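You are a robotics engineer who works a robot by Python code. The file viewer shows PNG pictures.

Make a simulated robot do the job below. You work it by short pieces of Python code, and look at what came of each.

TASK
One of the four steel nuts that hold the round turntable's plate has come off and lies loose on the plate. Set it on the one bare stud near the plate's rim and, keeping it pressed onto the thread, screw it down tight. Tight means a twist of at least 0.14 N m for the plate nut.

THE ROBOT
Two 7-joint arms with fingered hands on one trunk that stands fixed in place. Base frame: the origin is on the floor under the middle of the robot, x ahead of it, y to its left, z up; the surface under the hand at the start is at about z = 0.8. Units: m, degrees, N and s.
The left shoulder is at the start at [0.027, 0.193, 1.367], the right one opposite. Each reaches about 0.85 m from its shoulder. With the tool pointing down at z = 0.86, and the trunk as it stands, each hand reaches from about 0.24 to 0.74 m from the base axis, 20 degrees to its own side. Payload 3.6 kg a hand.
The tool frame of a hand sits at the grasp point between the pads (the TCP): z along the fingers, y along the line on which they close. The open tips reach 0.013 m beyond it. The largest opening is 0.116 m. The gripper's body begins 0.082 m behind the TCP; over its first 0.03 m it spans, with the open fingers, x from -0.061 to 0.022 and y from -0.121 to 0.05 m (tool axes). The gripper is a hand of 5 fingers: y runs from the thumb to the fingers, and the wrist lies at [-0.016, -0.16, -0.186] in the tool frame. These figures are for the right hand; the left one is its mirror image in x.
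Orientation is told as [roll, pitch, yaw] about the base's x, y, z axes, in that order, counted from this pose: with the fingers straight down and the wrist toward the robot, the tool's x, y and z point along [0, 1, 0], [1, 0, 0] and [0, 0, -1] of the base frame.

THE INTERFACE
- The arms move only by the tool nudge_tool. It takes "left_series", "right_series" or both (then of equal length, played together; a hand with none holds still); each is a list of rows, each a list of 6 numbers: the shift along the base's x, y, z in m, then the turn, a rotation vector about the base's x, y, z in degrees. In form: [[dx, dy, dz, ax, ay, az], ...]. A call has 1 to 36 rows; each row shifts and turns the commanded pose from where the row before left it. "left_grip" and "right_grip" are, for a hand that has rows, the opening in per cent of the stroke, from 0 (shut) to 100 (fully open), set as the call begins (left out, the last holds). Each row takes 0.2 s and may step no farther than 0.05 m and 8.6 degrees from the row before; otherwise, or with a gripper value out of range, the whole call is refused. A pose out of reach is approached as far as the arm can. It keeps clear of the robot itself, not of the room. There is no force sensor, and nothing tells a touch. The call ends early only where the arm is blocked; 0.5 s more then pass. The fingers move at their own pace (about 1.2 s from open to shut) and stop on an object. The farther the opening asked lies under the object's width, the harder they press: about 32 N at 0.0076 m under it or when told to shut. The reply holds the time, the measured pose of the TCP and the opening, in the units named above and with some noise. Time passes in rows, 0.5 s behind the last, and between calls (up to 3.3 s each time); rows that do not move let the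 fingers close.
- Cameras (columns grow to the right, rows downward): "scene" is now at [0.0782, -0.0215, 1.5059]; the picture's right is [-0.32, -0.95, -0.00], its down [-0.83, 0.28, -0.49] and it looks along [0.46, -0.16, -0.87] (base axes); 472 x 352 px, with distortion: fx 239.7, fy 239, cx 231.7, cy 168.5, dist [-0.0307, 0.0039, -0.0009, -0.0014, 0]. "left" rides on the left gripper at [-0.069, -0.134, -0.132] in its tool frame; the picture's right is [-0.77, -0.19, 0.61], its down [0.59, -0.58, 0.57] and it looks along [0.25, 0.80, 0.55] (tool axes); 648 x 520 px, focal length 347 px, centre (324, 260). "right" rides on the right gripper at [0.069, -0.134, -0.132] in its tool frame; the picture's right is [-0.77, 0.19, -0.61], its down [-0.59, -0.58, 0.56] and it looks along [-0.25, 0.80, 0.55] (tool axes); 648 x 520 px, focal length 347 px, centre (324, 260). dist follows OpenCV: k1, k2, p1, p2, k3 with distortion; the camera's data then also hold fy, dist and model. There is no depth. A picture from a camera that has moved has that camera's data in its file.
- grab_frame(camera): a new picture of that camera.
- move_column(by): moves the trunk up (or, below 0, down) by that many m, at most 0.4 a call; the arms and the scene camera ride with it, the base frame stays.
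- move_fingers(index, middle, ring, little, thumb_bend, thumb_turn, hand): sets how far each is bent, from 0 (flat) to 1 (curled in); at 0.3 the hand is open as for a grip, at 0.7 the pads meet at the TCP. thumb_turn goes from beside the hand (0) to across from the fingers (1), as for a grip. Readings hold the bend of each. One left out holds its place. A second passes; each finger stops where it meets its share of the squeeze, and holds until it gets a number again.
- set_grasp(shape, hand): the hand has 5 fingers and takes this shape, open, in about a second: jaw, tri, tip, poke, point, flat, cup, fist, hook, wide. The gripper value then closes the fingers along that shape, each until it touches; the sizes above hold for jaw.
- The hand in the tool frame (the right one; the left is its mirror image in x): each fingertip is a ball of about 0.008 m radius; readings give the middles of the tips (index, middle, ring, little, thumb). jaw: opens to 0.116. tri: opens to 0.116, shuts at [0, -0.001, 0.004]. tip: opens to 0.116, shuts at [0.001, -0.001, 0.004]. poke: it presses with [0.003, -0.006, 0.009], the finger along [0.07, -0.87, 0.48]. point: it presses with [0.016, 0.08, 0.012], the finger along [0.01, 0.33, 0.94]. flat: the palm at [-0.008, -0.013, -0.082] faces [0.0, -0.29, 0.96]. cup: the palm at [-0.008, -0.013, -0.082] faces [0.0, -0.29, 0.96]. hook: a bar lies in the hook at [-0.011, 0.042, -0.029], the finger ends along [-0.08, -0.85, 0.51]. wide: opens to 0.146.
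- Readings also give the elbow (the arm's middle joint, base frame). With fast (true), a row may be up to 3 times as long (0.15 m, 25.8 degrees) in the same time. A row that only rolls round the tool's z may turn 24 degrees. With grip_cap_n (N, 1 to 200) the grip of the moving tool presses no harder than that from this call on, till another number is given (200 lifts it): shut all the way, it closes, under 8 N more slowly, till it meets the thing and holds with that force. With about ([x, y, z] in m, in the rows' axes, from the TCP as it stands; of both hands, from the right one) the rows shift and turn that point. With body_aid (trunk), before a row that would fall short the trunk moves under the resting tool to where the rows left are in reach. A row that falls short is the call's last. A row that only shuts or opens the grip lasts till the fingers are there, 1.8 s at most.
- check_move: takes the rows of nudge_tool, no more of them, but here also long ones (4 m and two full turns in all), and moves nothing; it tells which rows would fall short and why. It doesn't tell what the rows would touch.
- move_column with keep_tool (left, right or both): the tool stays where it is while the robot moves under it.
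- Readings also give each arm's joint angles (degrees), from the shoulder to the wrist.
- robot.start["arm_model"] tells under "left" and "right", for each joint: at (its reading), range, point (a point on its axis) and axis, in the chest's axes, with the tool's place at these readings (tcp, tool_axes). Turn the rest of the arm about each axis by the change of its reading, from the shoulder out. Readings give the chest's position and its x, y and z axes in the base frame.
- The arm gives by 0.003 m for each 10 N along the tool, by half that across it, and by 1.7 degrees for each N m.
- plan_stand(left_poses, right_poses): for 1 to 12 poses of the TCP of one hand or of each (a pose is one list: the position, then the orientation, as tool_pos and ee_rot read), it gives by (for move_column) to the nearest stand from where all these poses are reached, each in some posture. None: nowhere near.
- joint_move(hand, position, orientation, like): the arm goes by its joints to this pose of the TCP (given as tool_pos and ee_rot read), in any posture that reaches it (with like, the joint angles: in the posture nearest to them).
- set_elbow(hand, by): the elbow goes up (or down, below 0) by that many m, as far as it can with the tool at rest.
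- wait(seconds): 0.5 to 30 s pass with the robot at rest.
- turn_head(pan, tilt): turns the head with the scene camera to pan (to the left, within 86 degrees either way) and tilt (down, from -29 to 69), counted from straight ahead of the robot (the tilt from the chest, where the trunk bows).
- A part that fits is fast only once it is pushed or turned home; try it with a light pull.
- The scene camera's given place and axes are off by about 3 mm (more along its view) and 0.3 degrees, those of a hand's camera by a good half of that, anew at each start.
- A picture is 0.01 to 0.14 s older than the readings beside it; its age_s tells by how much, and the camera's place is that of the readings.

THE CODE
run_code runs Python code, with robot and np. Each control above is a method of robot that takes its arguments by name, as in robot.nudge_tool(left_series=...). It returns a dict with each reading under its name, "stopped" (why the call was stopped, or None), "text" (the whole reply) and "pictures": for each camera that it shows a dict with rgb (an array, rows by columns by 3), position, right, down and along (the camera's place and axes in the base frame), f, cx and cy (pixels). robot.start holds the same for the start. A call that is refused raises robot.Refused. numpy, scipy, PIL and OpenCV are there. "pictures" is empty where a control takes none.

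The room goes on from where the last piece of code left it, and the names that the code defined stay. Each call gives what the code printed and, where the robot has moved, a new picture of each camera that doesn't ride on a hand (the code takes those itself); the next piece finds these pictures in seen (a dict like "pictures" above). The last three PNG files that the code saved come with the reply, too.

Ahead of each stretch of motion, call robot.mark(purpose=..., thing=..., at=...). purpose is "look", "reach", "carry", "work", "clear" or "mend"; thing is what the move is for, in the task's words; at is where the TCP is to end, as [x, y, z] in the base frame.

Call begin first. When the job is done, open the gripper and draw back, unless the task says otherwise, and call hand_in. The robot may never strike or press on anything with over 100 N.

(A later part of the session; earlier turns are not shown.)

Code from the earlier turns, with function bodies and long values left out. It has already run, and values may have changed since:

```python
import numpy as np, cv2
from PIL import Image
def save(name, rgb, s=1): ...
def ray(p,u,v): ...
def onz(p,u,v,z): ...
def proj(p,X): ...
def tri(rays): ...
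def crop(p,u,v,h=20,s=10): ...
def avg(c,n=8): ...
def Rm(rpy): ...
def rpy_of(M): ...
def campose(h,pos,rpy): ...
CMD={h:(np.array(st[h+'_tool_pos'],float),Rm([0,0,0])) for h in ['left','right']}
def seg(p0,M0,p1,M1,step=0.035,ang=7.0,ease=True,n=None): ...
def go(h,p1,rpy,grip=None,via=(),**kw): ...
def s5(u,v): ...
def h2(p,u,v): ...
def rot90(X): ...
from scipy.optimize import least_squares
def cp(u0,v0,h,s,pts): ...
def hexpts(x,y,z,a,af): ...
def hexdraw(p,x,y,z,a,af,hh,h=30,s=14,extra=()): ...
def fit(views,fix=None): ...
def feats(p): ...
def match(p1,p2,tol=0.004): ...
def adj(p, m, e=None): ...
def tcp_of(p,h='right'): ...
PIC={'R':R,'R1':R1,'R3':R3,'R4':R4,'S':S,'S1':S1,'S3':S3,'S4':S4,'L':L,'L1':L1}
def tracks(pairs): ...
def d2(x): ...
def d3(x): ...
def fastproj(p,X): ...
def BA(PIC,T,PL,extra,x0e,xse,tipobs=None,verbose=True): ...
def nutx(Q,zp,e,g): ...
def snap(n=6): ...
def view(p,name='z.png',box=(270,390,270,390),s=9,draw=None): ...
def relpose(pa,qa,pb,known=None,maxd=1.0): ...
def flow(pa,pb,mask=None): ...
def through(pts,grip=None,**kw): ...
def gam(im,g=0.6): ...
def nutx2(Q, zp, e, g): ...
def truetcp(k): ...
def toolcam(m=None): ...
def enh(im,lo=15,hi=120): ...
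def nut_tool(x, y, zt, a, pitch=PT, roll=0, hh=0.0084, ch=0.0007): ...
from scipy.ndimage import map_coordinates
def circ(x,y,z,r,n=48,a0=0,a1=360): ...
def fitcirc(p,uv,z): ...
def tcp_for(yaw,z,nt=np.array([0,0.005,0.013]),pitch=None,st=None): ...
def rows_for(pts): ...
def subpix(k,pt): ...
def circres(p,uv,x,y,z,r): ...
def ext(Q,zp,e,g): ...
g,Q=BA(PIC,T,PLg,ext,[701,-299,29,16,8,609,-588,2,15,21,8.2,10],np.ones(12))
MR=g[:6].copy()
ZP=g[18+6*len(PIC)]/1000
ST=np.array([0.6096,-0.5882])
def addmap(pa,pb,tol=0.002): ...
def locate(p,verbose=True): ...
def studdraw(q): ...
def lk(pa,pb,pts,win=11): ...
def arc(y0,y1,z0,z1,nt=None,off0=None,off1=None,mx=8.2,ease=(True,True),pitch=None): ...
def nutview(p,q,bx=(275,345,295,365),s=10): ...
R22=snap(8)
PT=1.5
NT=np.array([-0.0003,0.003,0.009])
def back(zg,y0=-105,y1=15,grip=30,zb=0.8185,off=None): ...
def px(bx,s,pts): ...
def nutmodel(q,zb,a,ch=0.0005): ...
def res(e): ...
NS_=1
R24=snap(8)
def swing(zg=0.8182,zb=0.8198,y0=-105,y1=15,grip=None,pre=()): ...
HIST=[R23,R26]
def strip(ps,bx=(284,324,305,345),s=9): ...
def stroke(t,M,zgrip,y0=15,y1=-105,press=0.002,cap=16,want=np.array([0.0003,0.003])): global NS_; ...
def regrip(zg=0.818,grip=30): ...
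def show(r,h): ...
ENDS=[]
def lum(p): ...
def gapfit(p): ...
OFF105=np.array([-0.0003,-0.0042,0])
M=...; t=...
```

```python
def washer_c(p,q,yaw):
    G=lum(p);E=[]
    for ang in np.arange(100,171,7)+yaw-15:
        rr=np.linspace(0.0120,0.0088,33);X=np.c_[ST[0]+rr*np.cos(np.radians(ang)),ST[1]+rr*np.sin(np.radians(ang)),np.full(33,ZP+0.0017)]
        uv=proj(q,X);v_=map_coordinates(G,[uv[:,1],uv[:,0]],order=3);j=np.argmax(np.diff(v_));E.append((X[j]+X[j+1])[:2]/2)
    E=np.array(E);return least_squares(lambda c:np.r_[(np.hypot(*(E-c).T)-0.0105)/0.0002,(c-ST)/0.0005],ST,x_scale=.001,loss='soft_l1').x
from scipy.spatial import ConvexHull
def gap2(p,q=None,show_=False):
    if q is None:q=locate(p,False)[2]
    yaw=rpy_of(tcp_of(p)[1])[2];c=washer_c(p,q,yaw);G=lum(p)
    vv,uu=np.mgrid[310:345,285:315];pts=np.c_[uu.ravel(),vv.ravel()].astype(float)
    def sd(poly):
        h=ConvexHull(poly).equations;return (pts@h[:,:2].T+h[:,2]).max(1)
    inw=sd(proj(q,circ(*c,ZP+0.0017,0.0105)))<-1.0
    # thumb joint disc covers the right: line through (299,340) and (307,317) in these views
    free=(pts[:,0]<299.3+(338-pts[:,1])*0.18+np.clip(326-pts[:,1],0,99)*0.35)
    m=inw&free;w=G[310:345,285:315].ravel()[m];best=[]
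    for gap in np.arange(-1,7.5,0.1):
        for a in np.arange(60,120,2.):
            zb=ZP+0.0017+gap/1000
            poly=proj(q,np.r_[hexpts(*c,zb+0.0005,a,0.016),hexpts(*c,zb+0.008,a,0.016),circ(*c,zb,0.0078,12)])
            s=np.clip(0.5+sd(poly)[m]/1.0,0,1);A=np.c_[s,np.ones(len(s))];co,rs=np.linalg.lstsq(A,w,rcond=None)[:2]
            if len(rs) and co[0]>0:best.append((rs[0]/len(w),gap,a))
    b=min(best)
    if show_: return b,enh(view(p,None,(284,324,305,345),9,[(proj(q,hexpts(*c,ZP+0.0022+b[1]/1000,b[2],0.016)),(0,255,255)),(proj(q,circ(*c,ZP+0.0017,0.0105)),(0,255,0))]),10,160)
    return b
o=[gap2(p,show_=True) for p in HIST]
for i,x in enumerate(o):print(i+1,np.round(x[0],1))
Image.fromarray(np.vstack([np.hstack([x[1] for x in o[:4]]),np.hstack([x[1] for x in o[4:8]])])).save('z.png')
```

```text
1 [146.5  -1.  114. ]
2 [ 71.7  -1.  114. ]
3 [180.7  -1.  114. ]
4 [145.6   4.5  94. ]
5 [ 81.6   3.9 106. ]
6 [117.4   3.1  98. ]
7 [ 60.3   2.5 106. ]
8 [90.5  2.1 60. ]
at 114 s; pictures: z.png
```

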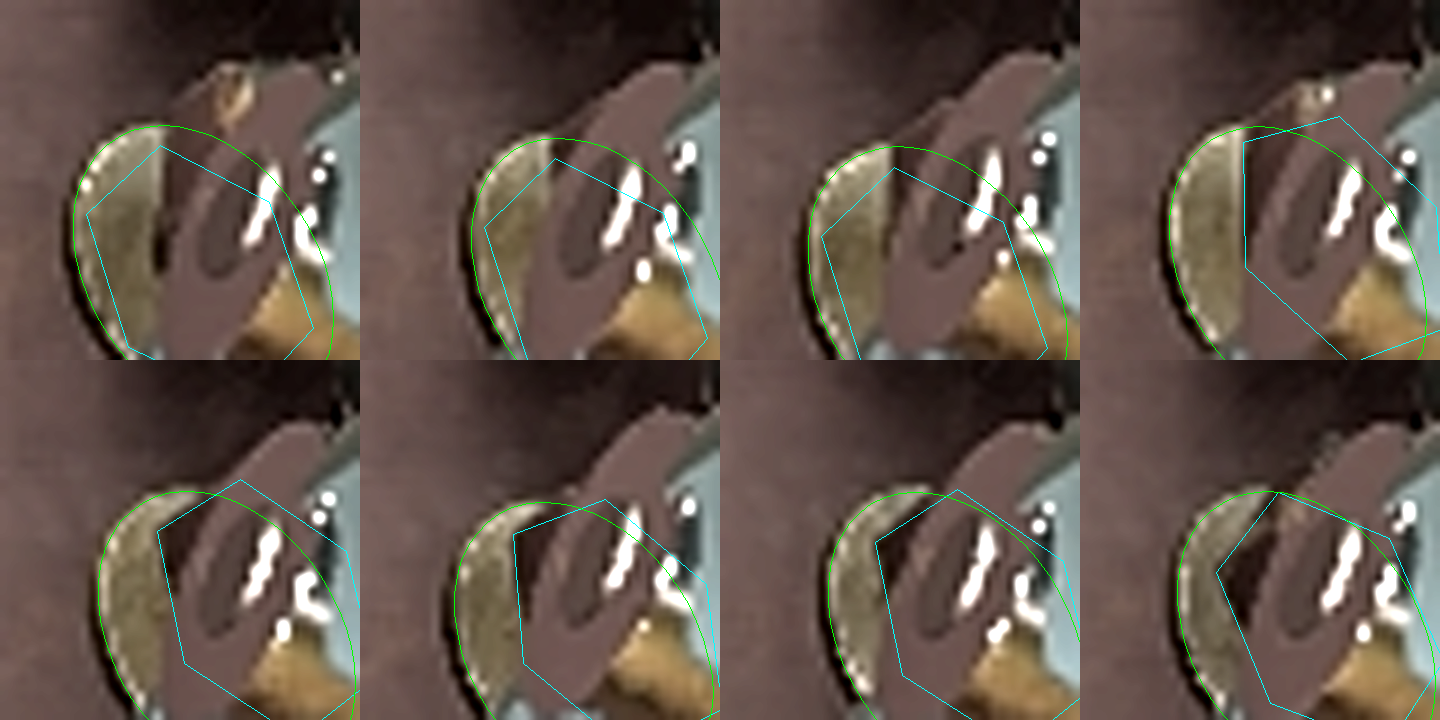

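```python
OFF105=np.array([-0.0017,-0.0038,0]);OFF15=np.array([0.0004,-0.0022,0]);WANT=np.array([0.0016,0.003])
for i in range(2):
    r=stroke(t,M,0.8153,press=0.0018,cap=18,want=WANT);e=snap(6);ENDS.append(e);print(NS_,'end',e['tcp'].round(4),CMD['right'][0].round(4))
    if r['stopped']:break
    r=regrip(0.817);p=snap(10);HIST.append(p);t,M,q=locate(p);gp=gap2(p,q);print('stud in tool',(M.T@(np.array([*ST,0.81])-t)).round(4),'gap',np.round(gp,1))
    if r['stopped']:break
Image.fromarray(np.vstack([np.hstack([gap2(p,show_=True)[1] for p in HIST[-4:]]),strip(HIST[-4:]),strip(ENDS[-4:])])).save('z.png')
```

```text
t 117.9 None [0.6115, -0.5887, 0.8138] [0.6, 1.5, -104.6] w 0.01 tips [[9.3, 9.1, 3.1], [-8.4, 17.8, 5.3], [1.1, -13.1, 4.9]] elbow z 1.0358
9 end [ 0.6112 -0.5884  0.8139] [ 0.6089 -0.5894  0.8152]
t 121.8 None [0.6071, -0.5891, 0.8154] [0.1, 1.3, 15.0] w 0.0344 tips [[9.8, 25.5, 4.7], [-8.2, 26.4, 4.6], [-0.5, -26.5, 3.9]] elbow z 1.0442
true [ 0.6061 -0.5899  0.8162] [ 0.07  1.29 14.85] corr [-0.78 -1.03  0.53 -0.   -0.03 -0.06] n 170 med 0.77
stud in tool [0.0007 0.004  0.0061] gap [109.8   1.8  92. ]
t 126.0 None [0.6132, -0.5887, 0.8138] [0.8, 1.2, -104.2] w 0.0071 tips [[9.4, 8.3, 3.7], [-9.2, 14.7, 4.2], [1.8, -10.8, 4.7]] elbow z 1.0365
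10 end [ 0.6128 -0.5881  0.8146] [ 0.6089 -0.5894  0.8146]
t 130.2 None [0.6065, -0.591, 0.8135] [0.0, 1.6, 15.1] w 0.0351 tips [[10.0, 26.3, 3.9], [-9.4, 26.1, 4.1], [-0.3, -26.0, 3.7]] elbow z 1.0434
true [ 0.6053 -0.5904  0.8153] [-0.09  1.65 15.03] corr [-0.47  0.5  -0.33  0.04 -0.03  0.06] n 172 med 0.61
stud in tool [0.001  0.0049 0.0052] gap [71.6  1.4 90. ]
at 130 s; pictures: scene, z.png
```

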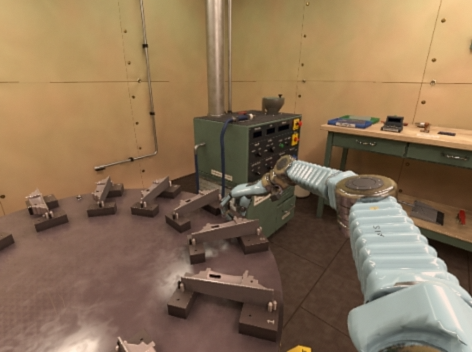

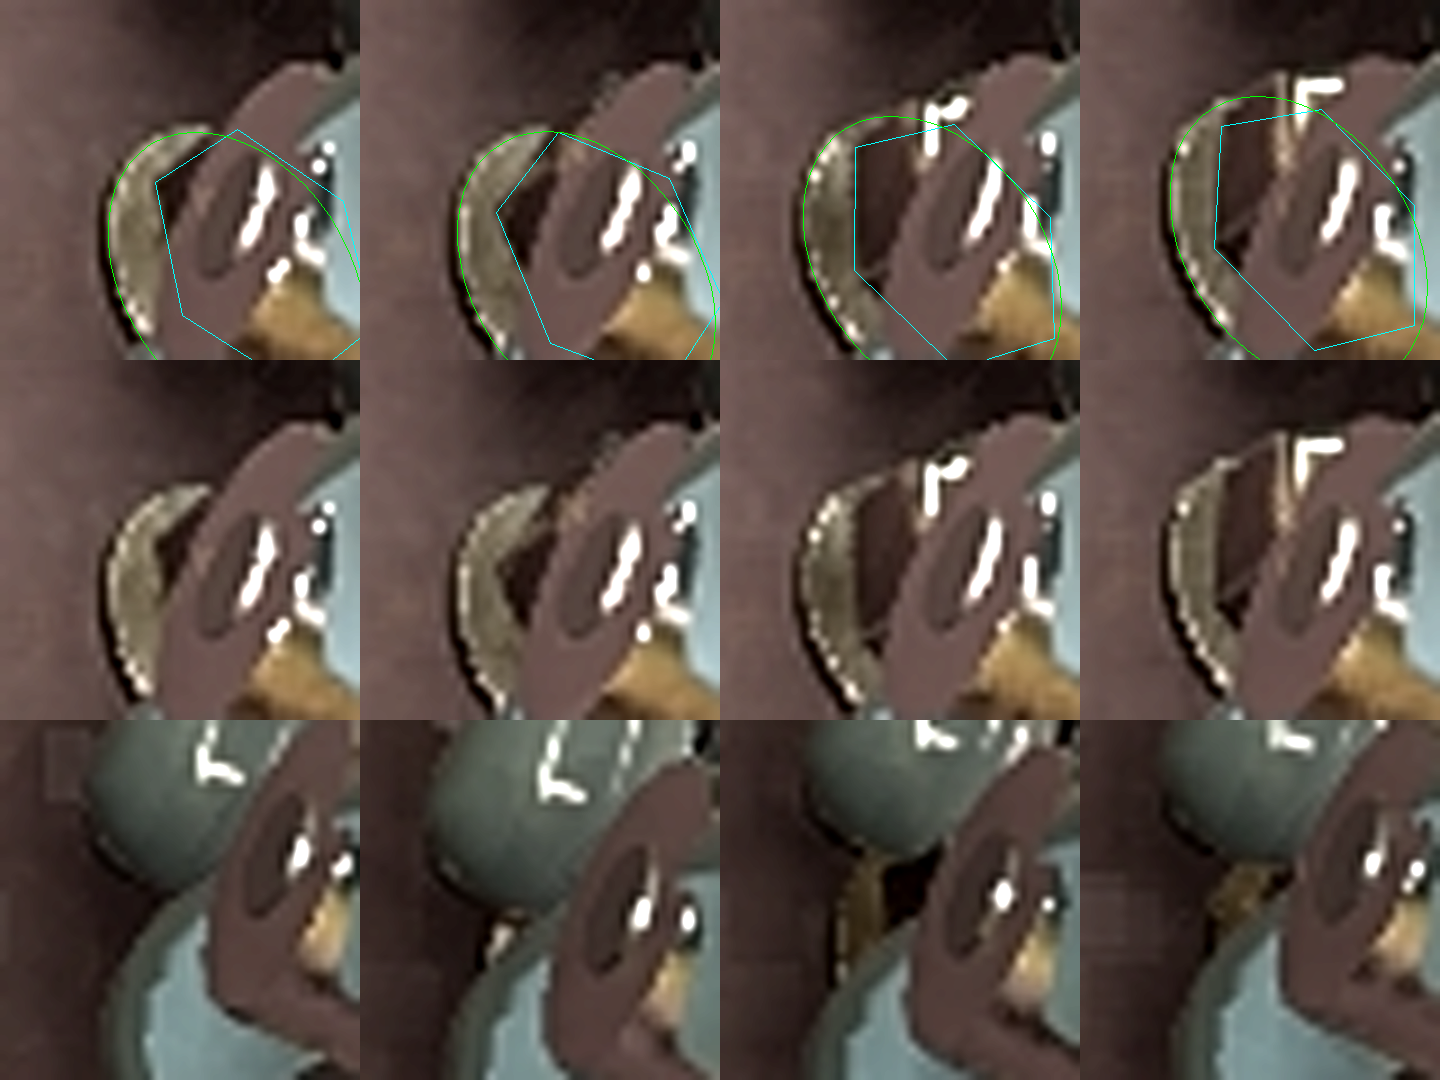

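```python
def cycle(zgrip=0.815,cap=20,y1=-105,press=0.0018,zg=0.817):
    global t,M,q,r
    r=stroke(t,M,zgrip,y1=y1,press=press,cap=cap,want=WANT);e=snap(6);ENDS.append(e);print(NS_,'end',e['tcp'].round(4),CMD['right'][0].round(4))
    r=regrip(zg);p=snap(10);HIST.append(p);t,M,q=locate(p);gp=gap2(p,q);print('stud in tool',(M.T@(np.array([*ST,0.81])-t)).round(4),'gap',np.round(gp,1))
def board(): Image.fromarray(np.vstack([np.hstack([gap2(p,show_=True)[1] for p in HIST[-4:]]),strip(HIST[-4:]),strip(ENDS[-4:])])).save('z.png')
OFF15=np.array([0.0008,-0.0018,0])
cycle();board()
```

```text
t 134.6 None [0.6145, -0.5896, 0.8144] [0.7, 1.4, -104.1] w 0.0078 tips [[8.1, -1.1, 2.5], [-9.3, 15.9, 4.8], [1.8, -9.4, 1.7]] elbow z 1.0425
11 end [ 0.614  -0.5883  0.815 ] [ 0.6089 -0.5894  0.8152]
t 138.8 None [0.6085, -0.5885, 0.8136] [0.0, 1.3, 15.2] w 0.0343 tips [[8.8, 24.9, 4.6], [-9.4, 26.8, 5.3], [0.0, -24.5, 4.0]] elbow z 1.0485
true [ 0.6085 -0.5893  0.815 ] [-0.06  1.54 15.12] corr [ 0.67  1.3  -0.38 -0.01  0.02  0.06] n 182 med 0.66
stud in tool [0.0008 0.0015 0.0049] gap [167.5   0.6  62. ]
at 139 s; pictures: scene, z.png
```

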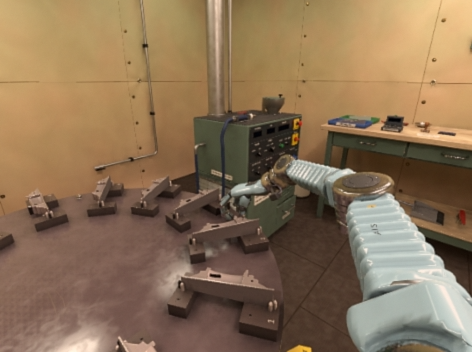

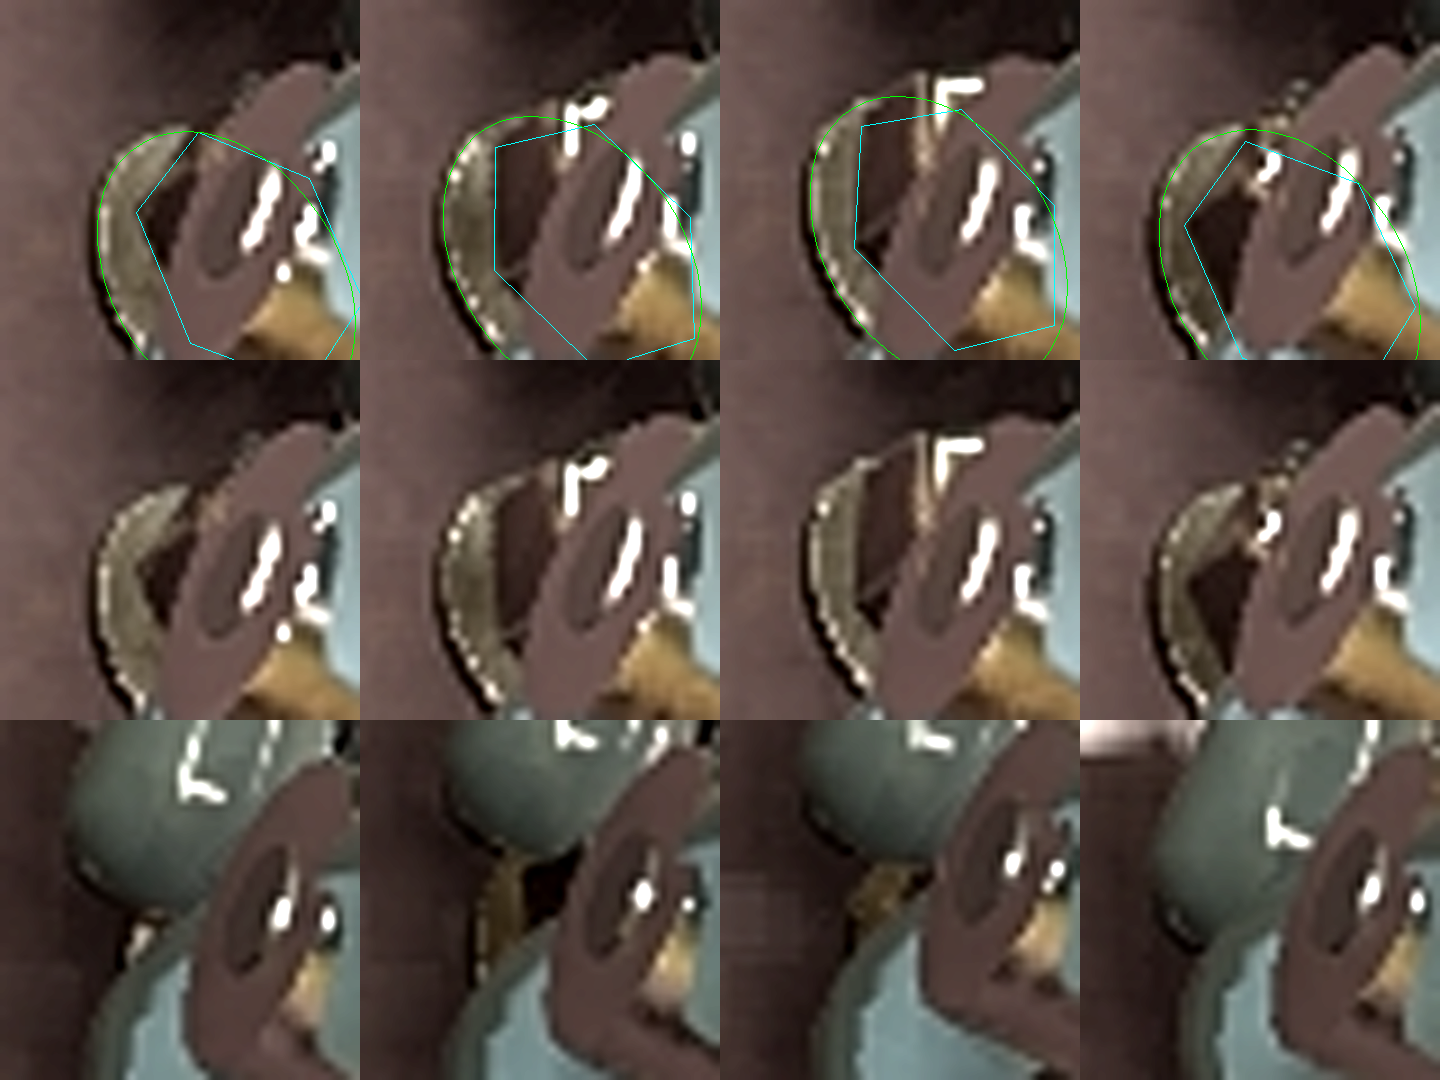

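```python
def stroke(t,M,zgrip,y0=15,y1=-105,press=0.002,cap=16,want=WANT,grip=0):
    global NS_
    p0,M0=CMD['right']
    s=M.T@(np.array([*ST,0.81])-t);d=M@np.array([s[0]-want[0],s[1]-want[1],0]);d[2]=0
    pa=p0+0.7*np.clip(d,-0.003,0.003);pa[2]=p0[2]+np.clip(zgrip-t[2],-0.002,0.002);z=pa[2];rp=[0,PT,y0]
    o0=pa-tcp_for(y0,z,NT)
    a=arc(y0,y1,z-press,z-press,off0=o0,off1=o0+(OFF105-o0)*(y0-y1)/(y0+105))
    for p,rr in a:
        f=(15-rr[2])/120;p[2]+=-0.001*np.sin(np.pi*f)+0.0003*f
    pts=[(pa,rp)]*3+[(pa-[0,0,press],rp)]+a
    robot.mark(purpose='work',thing='plate nut: screw it down tight, pressed onto the thread',at=[float(x) for x in pts[-1][0]])
    NS_+=1
    return through(pts,grip=grip,grip_cap_n=cap)
def cycle(zgrip=0.8148,cap=32,y1=-105,press=0.0015,zg=0.8168,grip=5):
    global t,M,q,r
    r=stroke(t,M,zgrip,y1=y1,press=press,cap=cap,want=WANT,grip=grip);e=snap(6);ENDS.append(e);print(NS_,'end',e['tcp'].round(4),CMD['right'][0].round(4))
    r=regrip(zg);p=snap(10);HIST.append(p);t,M,q=locate(p);gp=gap2(p,q);print('stud in tool',(M.T@(np.array([*ST,0.81])-t)).round(4),'gap',np.round(gp,1))
WANT=np.array([0.0012,0.002]);OFF105=np.array([-0.0017,-0.0045,0])
cycle();board()
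```

```text
t 143.9 None [0.602, -0.5937, 0.8193] [-0.5, 1.1, -105.4] w 0.0145 tips [[9.2, 10.0, 3.2], [-10.0, 11.1, 2.7], [-4.7, -2.7, 0.3]] elbow z 1.0457
12 end [ 0.5998 -0.5927  0.8189] [ 0.6089 -0.5901  0.8156]
t 148.0 None [0.6065, -0.5895, 0.8153] [-0.1, 1.6, 15.2] w 0.0365 tips [[9.9, 25.1, 5.6], [-9.8, 25.6, 5.3], [-0.1, -26.1, 5.5]] elbow z 1.0479
true [ 0.6059 -0.5892  0.8153] [-0.07  1.61 15.02] corr [-0.76 -0.57 -0.48  0.04  0.02 -0.04] n 191 med 0.62
stud in tool [-0.      0.004   0.0052] gap [65.7  0.5 88. ]
at 148 s; pictures: scene, z.png
```

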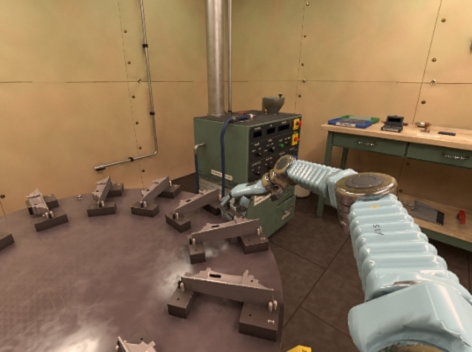

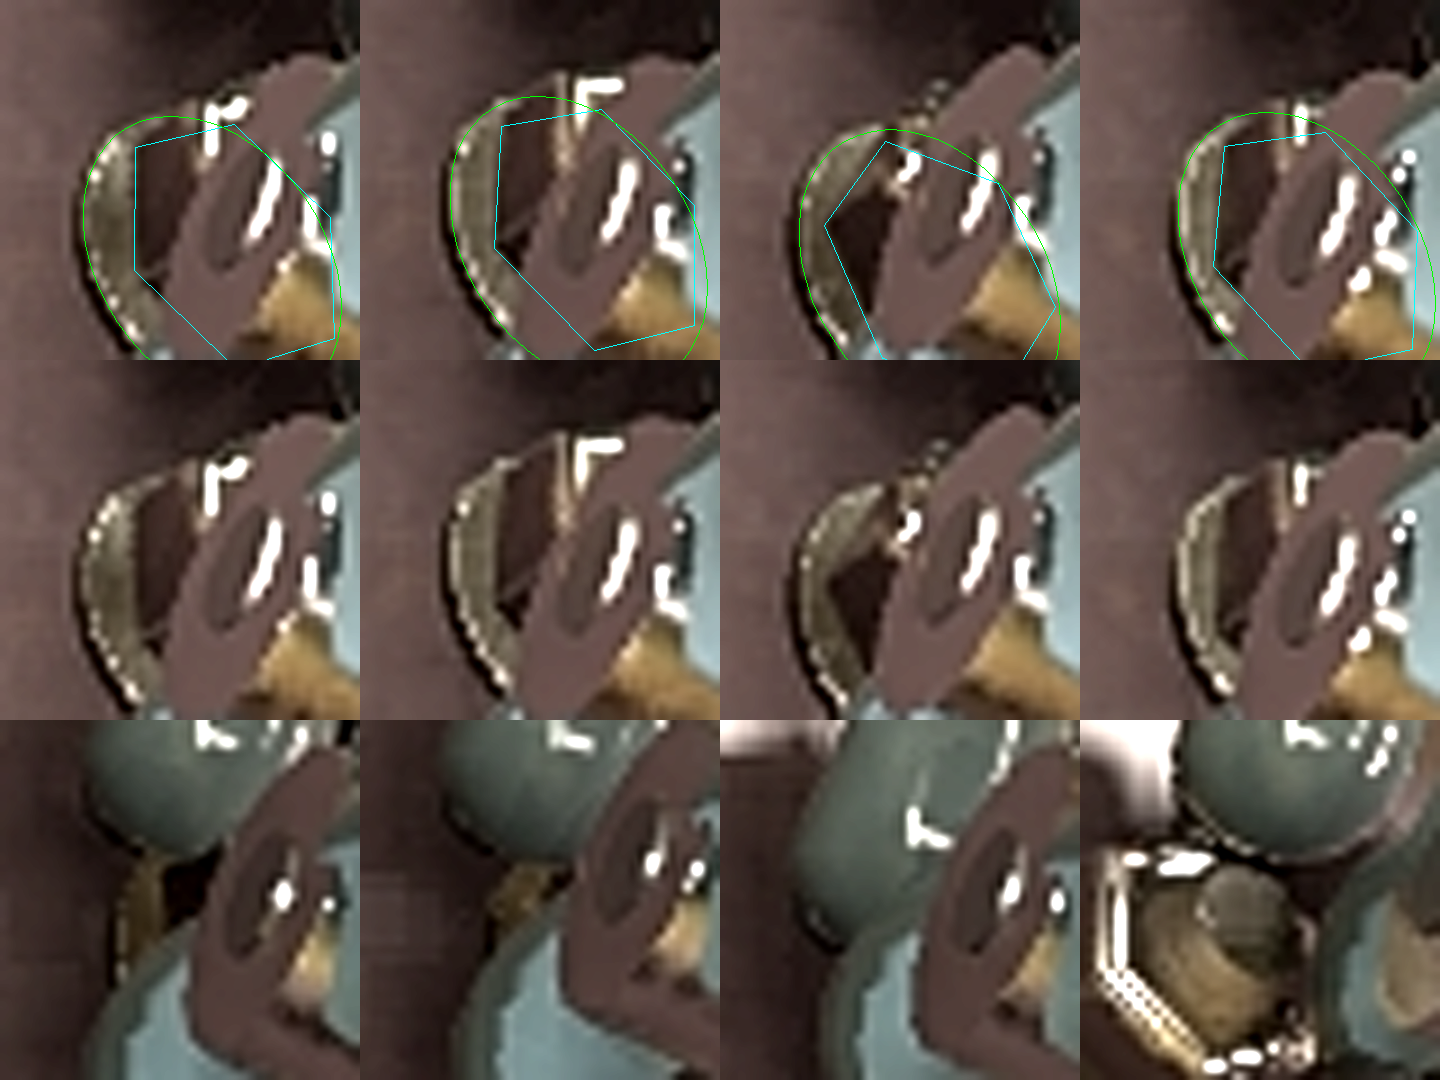

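```python
e=ENDS[-1];qe=adj(e,MR)
a=gam(view(e,None,(262,332,300,370),12),.7);Image.fromarray(a).save('z.png')
save('a.png',e['rgb'],2)
```

```text
at 148 s; pictures: z.png, a.png
```

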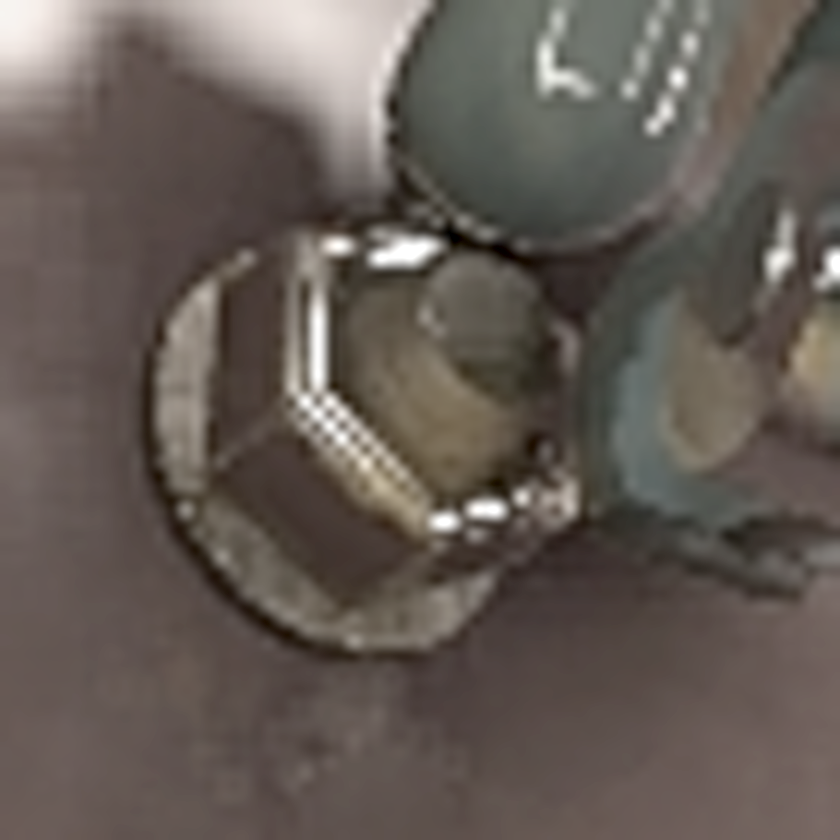

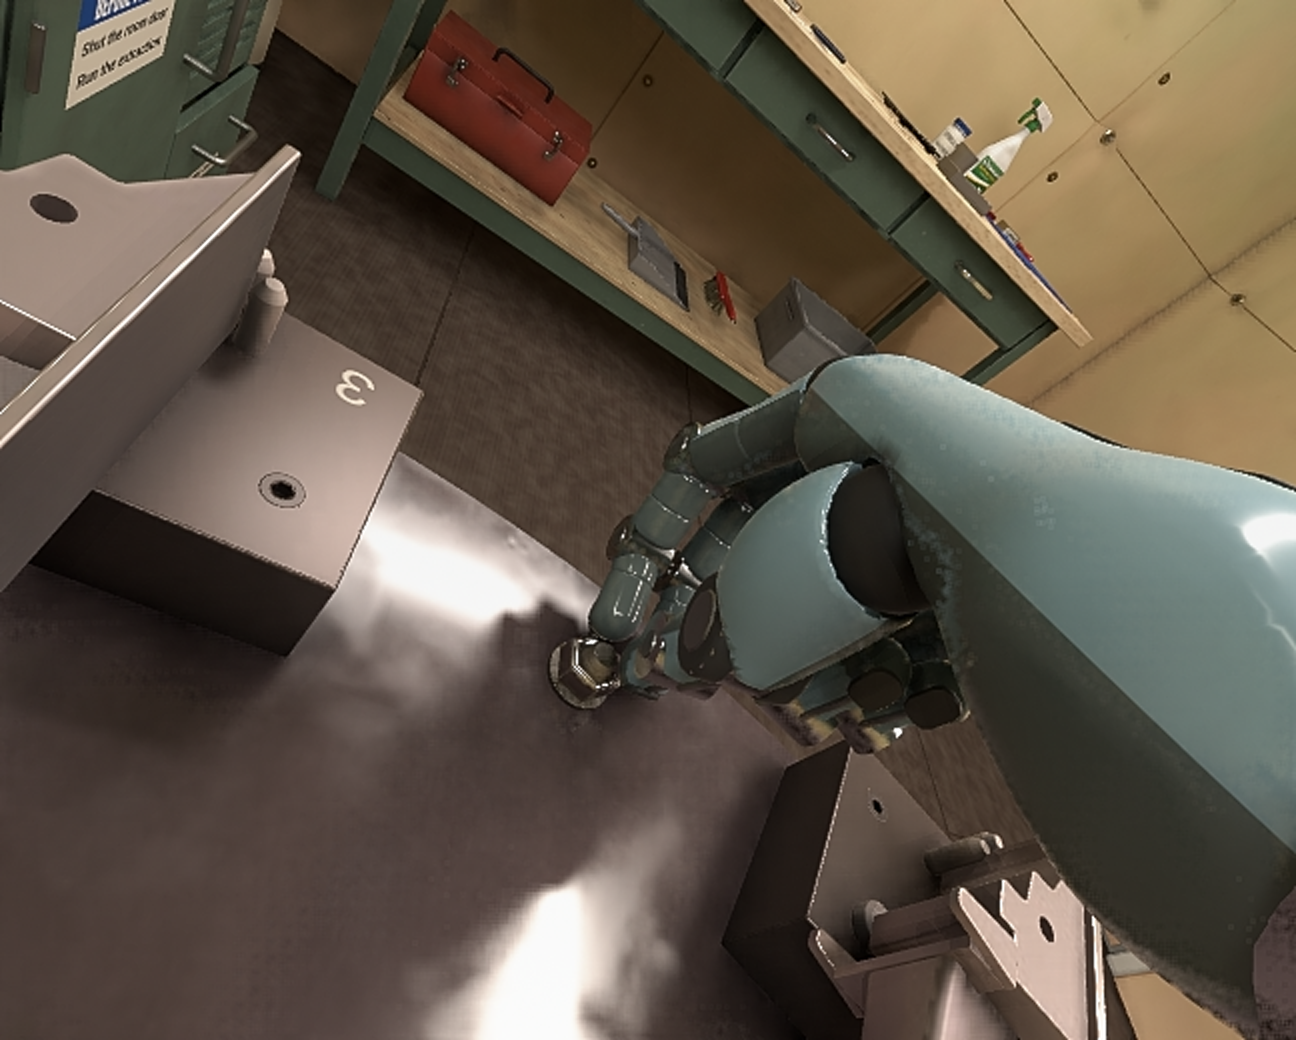

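```python
BB=(262,332,300,370)
w_=px(BB,12,[(245,252),(195,283),(163,335),(151,400),(160,470),(195,540),(250,605),(320,645),(390,648),(450,628),(490,585)])
nb=px(BB,12,[(221,288),(208,490),(335,607)]);ntp=px(BB,12,[(297,240),(287,397),(420,548),(578,517)])
c,dw=fitcirc(qe,w_,ZP+0.0017);print(c,dw)
def res(x):
    return np.r_[(proj(qe,hexpts(*c,x[0],x[2],x[3]))[[0,5,4]]-nb).ravel(),(proj(qe,hexpts(*c,x[1],x[2],x[3]))[[0,5,4,3]]-ntp).ravel()]
s=least_squares(res,[0.802,0.81,-32,0.016],x_scale=[.001,.001,5,.001]);print((s.x[:2]-ZP-0.0017)*1000,s.x[2:],s.fun.round(1))
dr=[(proj(qe,hexpts(*c,s.x[0],s.x[2],s.x[3])),(0,255,255)),(proj(qe,hexpts(*c,s.x[1],s.x[2],s.x[3])),(255,0,0)),(proj(qe,circ(*c,ZP+0.0017,dw/2)),(0,255,0)),(proj(qe,circ(*c,ZP+0.0149,0.0041)),(255,255,0))]
Image.fromarray(gam(view(e,None,BB,14,dr),.7)).save('z.png')
# the far, factory-seated nut for comparison
tl=[]
for k in ['R1','R4','R5']:
    u,v=proj(Q[k],[1.178,-0.287,0.807]);tl.append(gam(crop(PIC[k],u,v,12,18),.8))
Image.fromarray(np.hstack(tl)).save('a.png')
```

```text
[ 0.6104 -0.5914] 0.0207
[1.46138738 8.47741255] [-29.19065233   0.01609606] [-0.6  0.8 -0.6 -1.8  0.5  0.1 -0.3 -0.7 -0.3  0.6  0.5 -0.1 -0.7 -0.8]
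at 148 s; pictures: z.png, a.png
```

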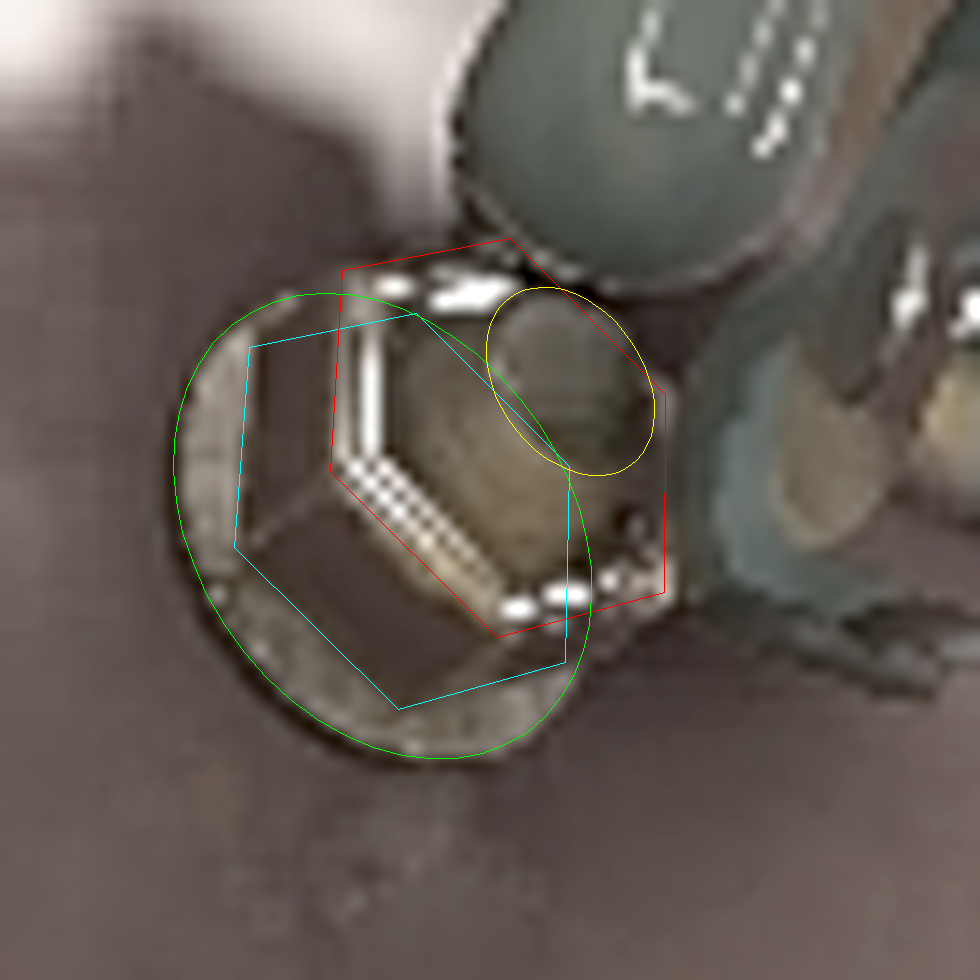

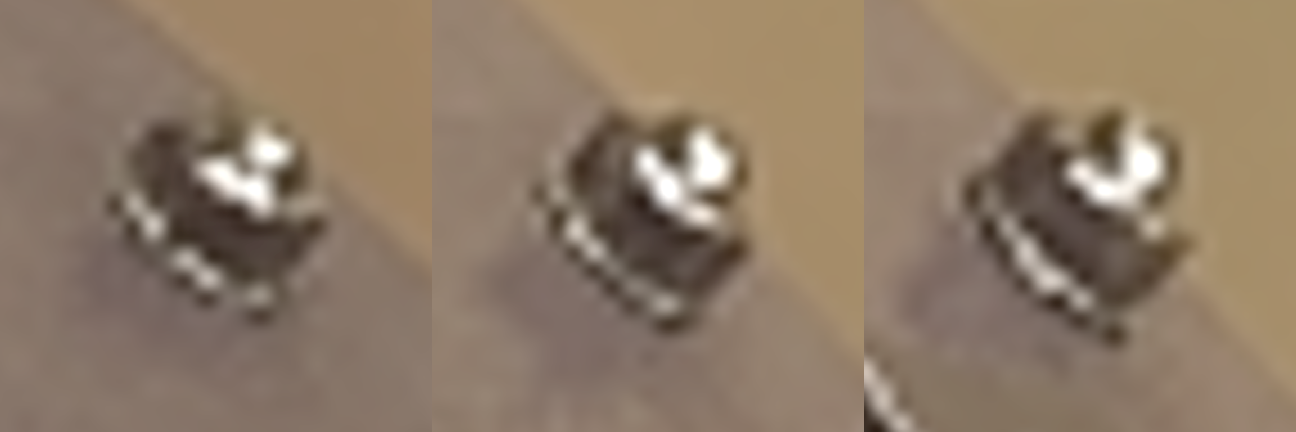

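```python
WANT=np.array([0.0,0.002]);OFF105=np.array([-0.0005,-0.0045,0])
r=stroke(t,M,0.8143,y1=-25,press=0.0008,cap=22,want=WANT,grip=5);e=snap(6);ENDS.append(e);print('end',e['tcp'].round(4),rpy_of(tcp_of(e)[1]).round(2),CMD['right'][0].round(4))
p0,M0=CMD['right'];rp=rpy_of(M0)
r=through([(p0+[0,0,0.001],rp),(p0+[0,0,0.002],rp)],grip=32)
p=snap(10);H13=p;q=adj(p,MR);print(p['tcp'].round(4),rpy_of(tcp_of(p)[1]).round(2))
b,im=gap2(p,q,True);print(np.round(b,1))
Image.fromarray(np.hstack([enh(view(x,None,(284,324,305,345),12),10,160) for x in (HIST[-1],e,p)])).save('z.png');Image.fromarray(im).save('a.png')
```

```text
t 150.4 None [0.6124, -0.5838, 0.8136] [0.2, 1.2, -24.8] w 0.0086 tips [[8.9, 4.9, 3.6], [-8.9, 14.4, 4.7], [1.1, -13.1, 1.3]] elbow z 1.1026
end [ 0.611  -0.585   0.8134] [  0.28   1.24 -24.8 ] [ 0.6085 -0.5892  0.8142]
t 151.3 None [0.6046, -0.5911, 0.8151] [0.1, 1.6, -25.3] w 0.0282 tips [[9.6, 27.3, 4.0], [-9.0, 29.9, 4.1], [-0.3, -24.7, 5.2]] elbow z 1.1048
[ 0.6069 -0.5893  0.8148] [  0.01   1.63 -25.15]
[1070.4   -1.   114. ]
at 151 s; pictures: scene, z.png, a.png
```

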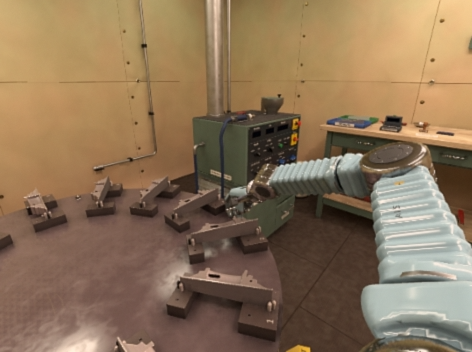

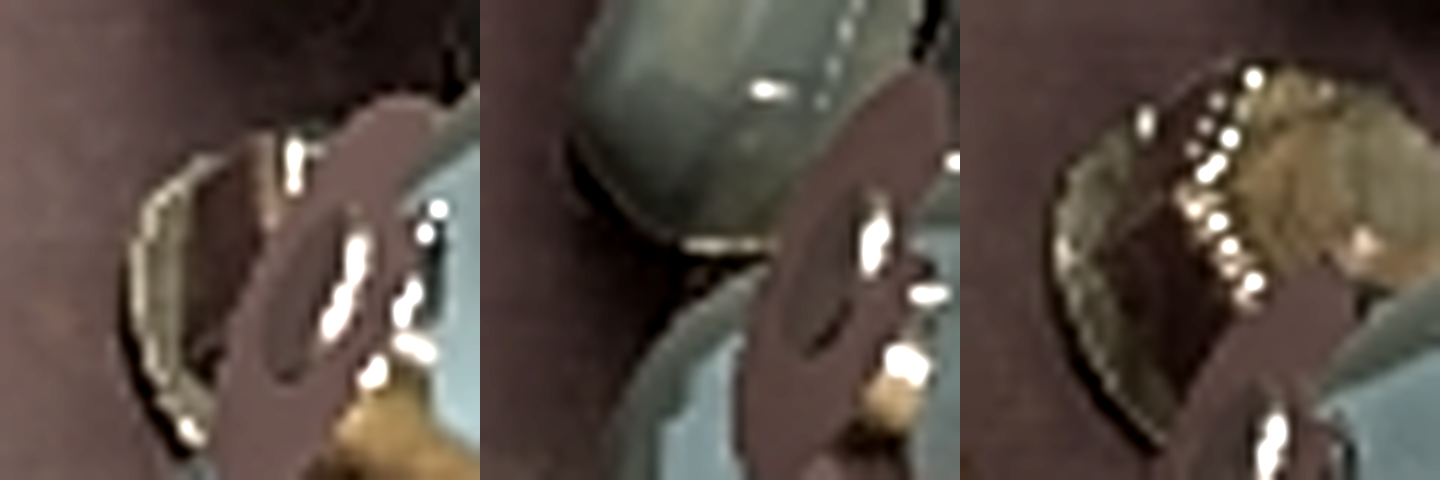

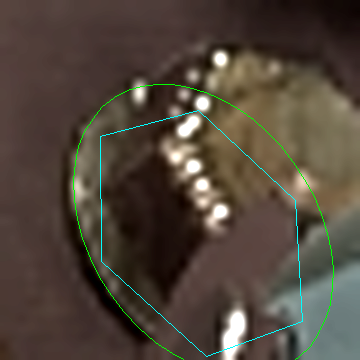

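```python
BB=(286,336,298,348)
w_=px((284,324,305,345),12,[(1100-960,140),(1065-960,190),(1055-960,250),(1075-960,330),(1110-960,390),(1150-960,435)])
X=np.array([onz(q,*a,ZP+0.0017)[:2] for a in w_]);c=least_squares(lambda c:(np.hypot(*(X-c).T)-0.0104)/0.0002,ST,x_scale=.001).x;print(c,'stud in tool',(tcp_of(p)[1].T@(np.array([*c,0.81])-p['tcp'])).round(4))
ims=[]
for a in [16,22,28]:
    dr=[(proj(q,hexpts(*c,ZP+0.0017+0.0014,a,0.016)),(0,255,255)),(proj(q,hexpts(*c,ZP+0.0017+0.0085,a,0.016)),(255,0,0))]
    ims.append(gam(view(p,None,BB,12,dr),.6))
ims.append(gam(view(p,None,BB,12),.6))
Image.fromarray(np.vstack([np.hstack(ims[:2]),np.hstack(ims[2:])])).save('z.png')
```

```text
[ 0.61197359 -0.58841943] stud in tool [0.0029 0.0044 0.0047]
at 151 s; pictures: z.png
```

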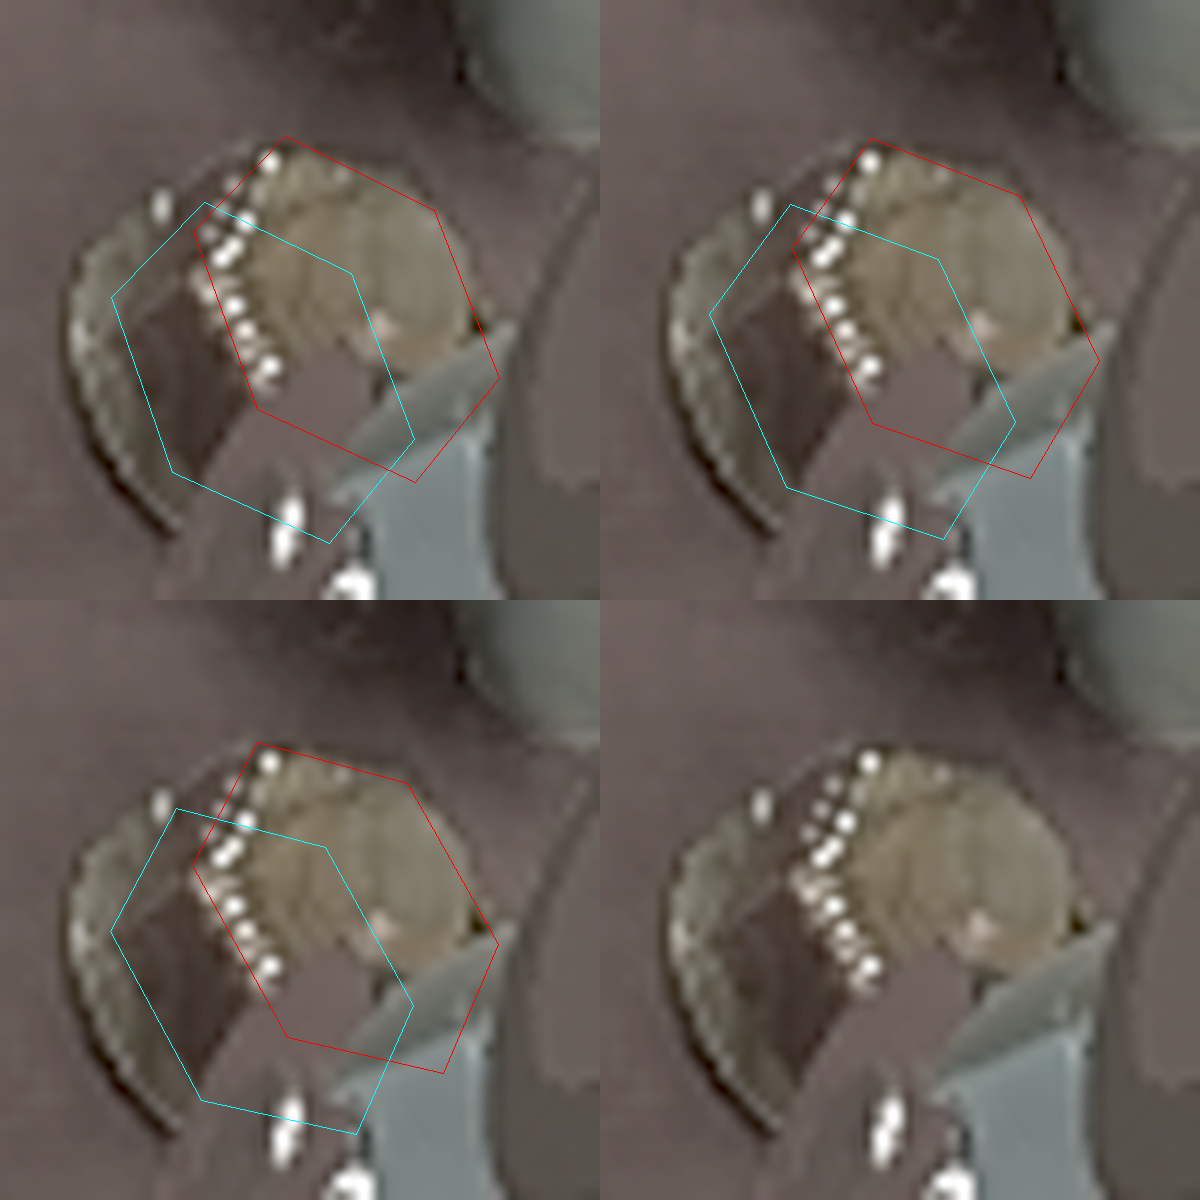

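```python
robot.mark(purpose='reach',thing='plate nut: pinch across its flats for the last twist',at=[0.609,-0.587,0.814])
p0,M0=CMD['right'];o0=p0-tcp_for(-25,p0[2],NT)
r=through(arc(-25,-85,0.8185,0.8205,off0=o0,off1=np.array([0.001,-0.003,0])),grip_cap_n=200)
r=robot.set_grasp(shape='tip',hand='right');print(r['text'][r['text'].find('right_tool_pos'):][:600])
p=snap(12);H14=p;q=adj(p,MR);print(p['tcp'].round(4),rpy_of(tcp_of(p)[1]).round(2),CMD['right'][0])
Image.fromarray(gam(view(p,None,(280,350,290,360),14),.65)).save('z.png');save('a.png',p['rgb'],2)
```

```text
t 153.7 None [0.6105, -0.5878, 0.8201] [-0.1, 1.6, -84.8] w 0.0377 tips [[9.9, 26.4, 4.8], [-9.7, 26.6, 4.0], [0.2, -27.3, 4.1]] elbow z 1.0661
right_tool_pos: [0.6104, -0.5878, 0.8196]
right_ee_rot: [0.0, 1.6, -84.6]
right_gripper_width: 0.1068
right_shape: tip
right_bend: [0.3, 0.91, 0.94, 0.96, 0.36, 0.98]
right_fingertips: [[0.0014, 0.0665, 0.005], [-0.0092, -0.02, -0.0399], [-0.0254, -0.0257, -0.0516], [-0.0375, -0.0294, -0.0599], [-0.0003, -0.0656, 0.0049]]
right_joint angles: [81.8, 77.8, -78.6, 67.4, 53.3, -82.4, 100.1]
right_elbow: [0.294, -0.4421, 1.0661]
trunk travel left (down, up): [-0.236, 0.526]
chest position: [0.0685, 0.0001, 1.0451]
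chest axes: [[0.9738, -0.0001, -0.2274], [0.0001, 1.0, 0.0001], [0.2274, -0.0001, 0.9
[ 0.61   -0.5865  0.8197] [ -0.15   1.62 -84.62] [ 0.61065801 -0.58842099  0.8205    ]
at 159 s; pictures: scene, z.png, a.png
```

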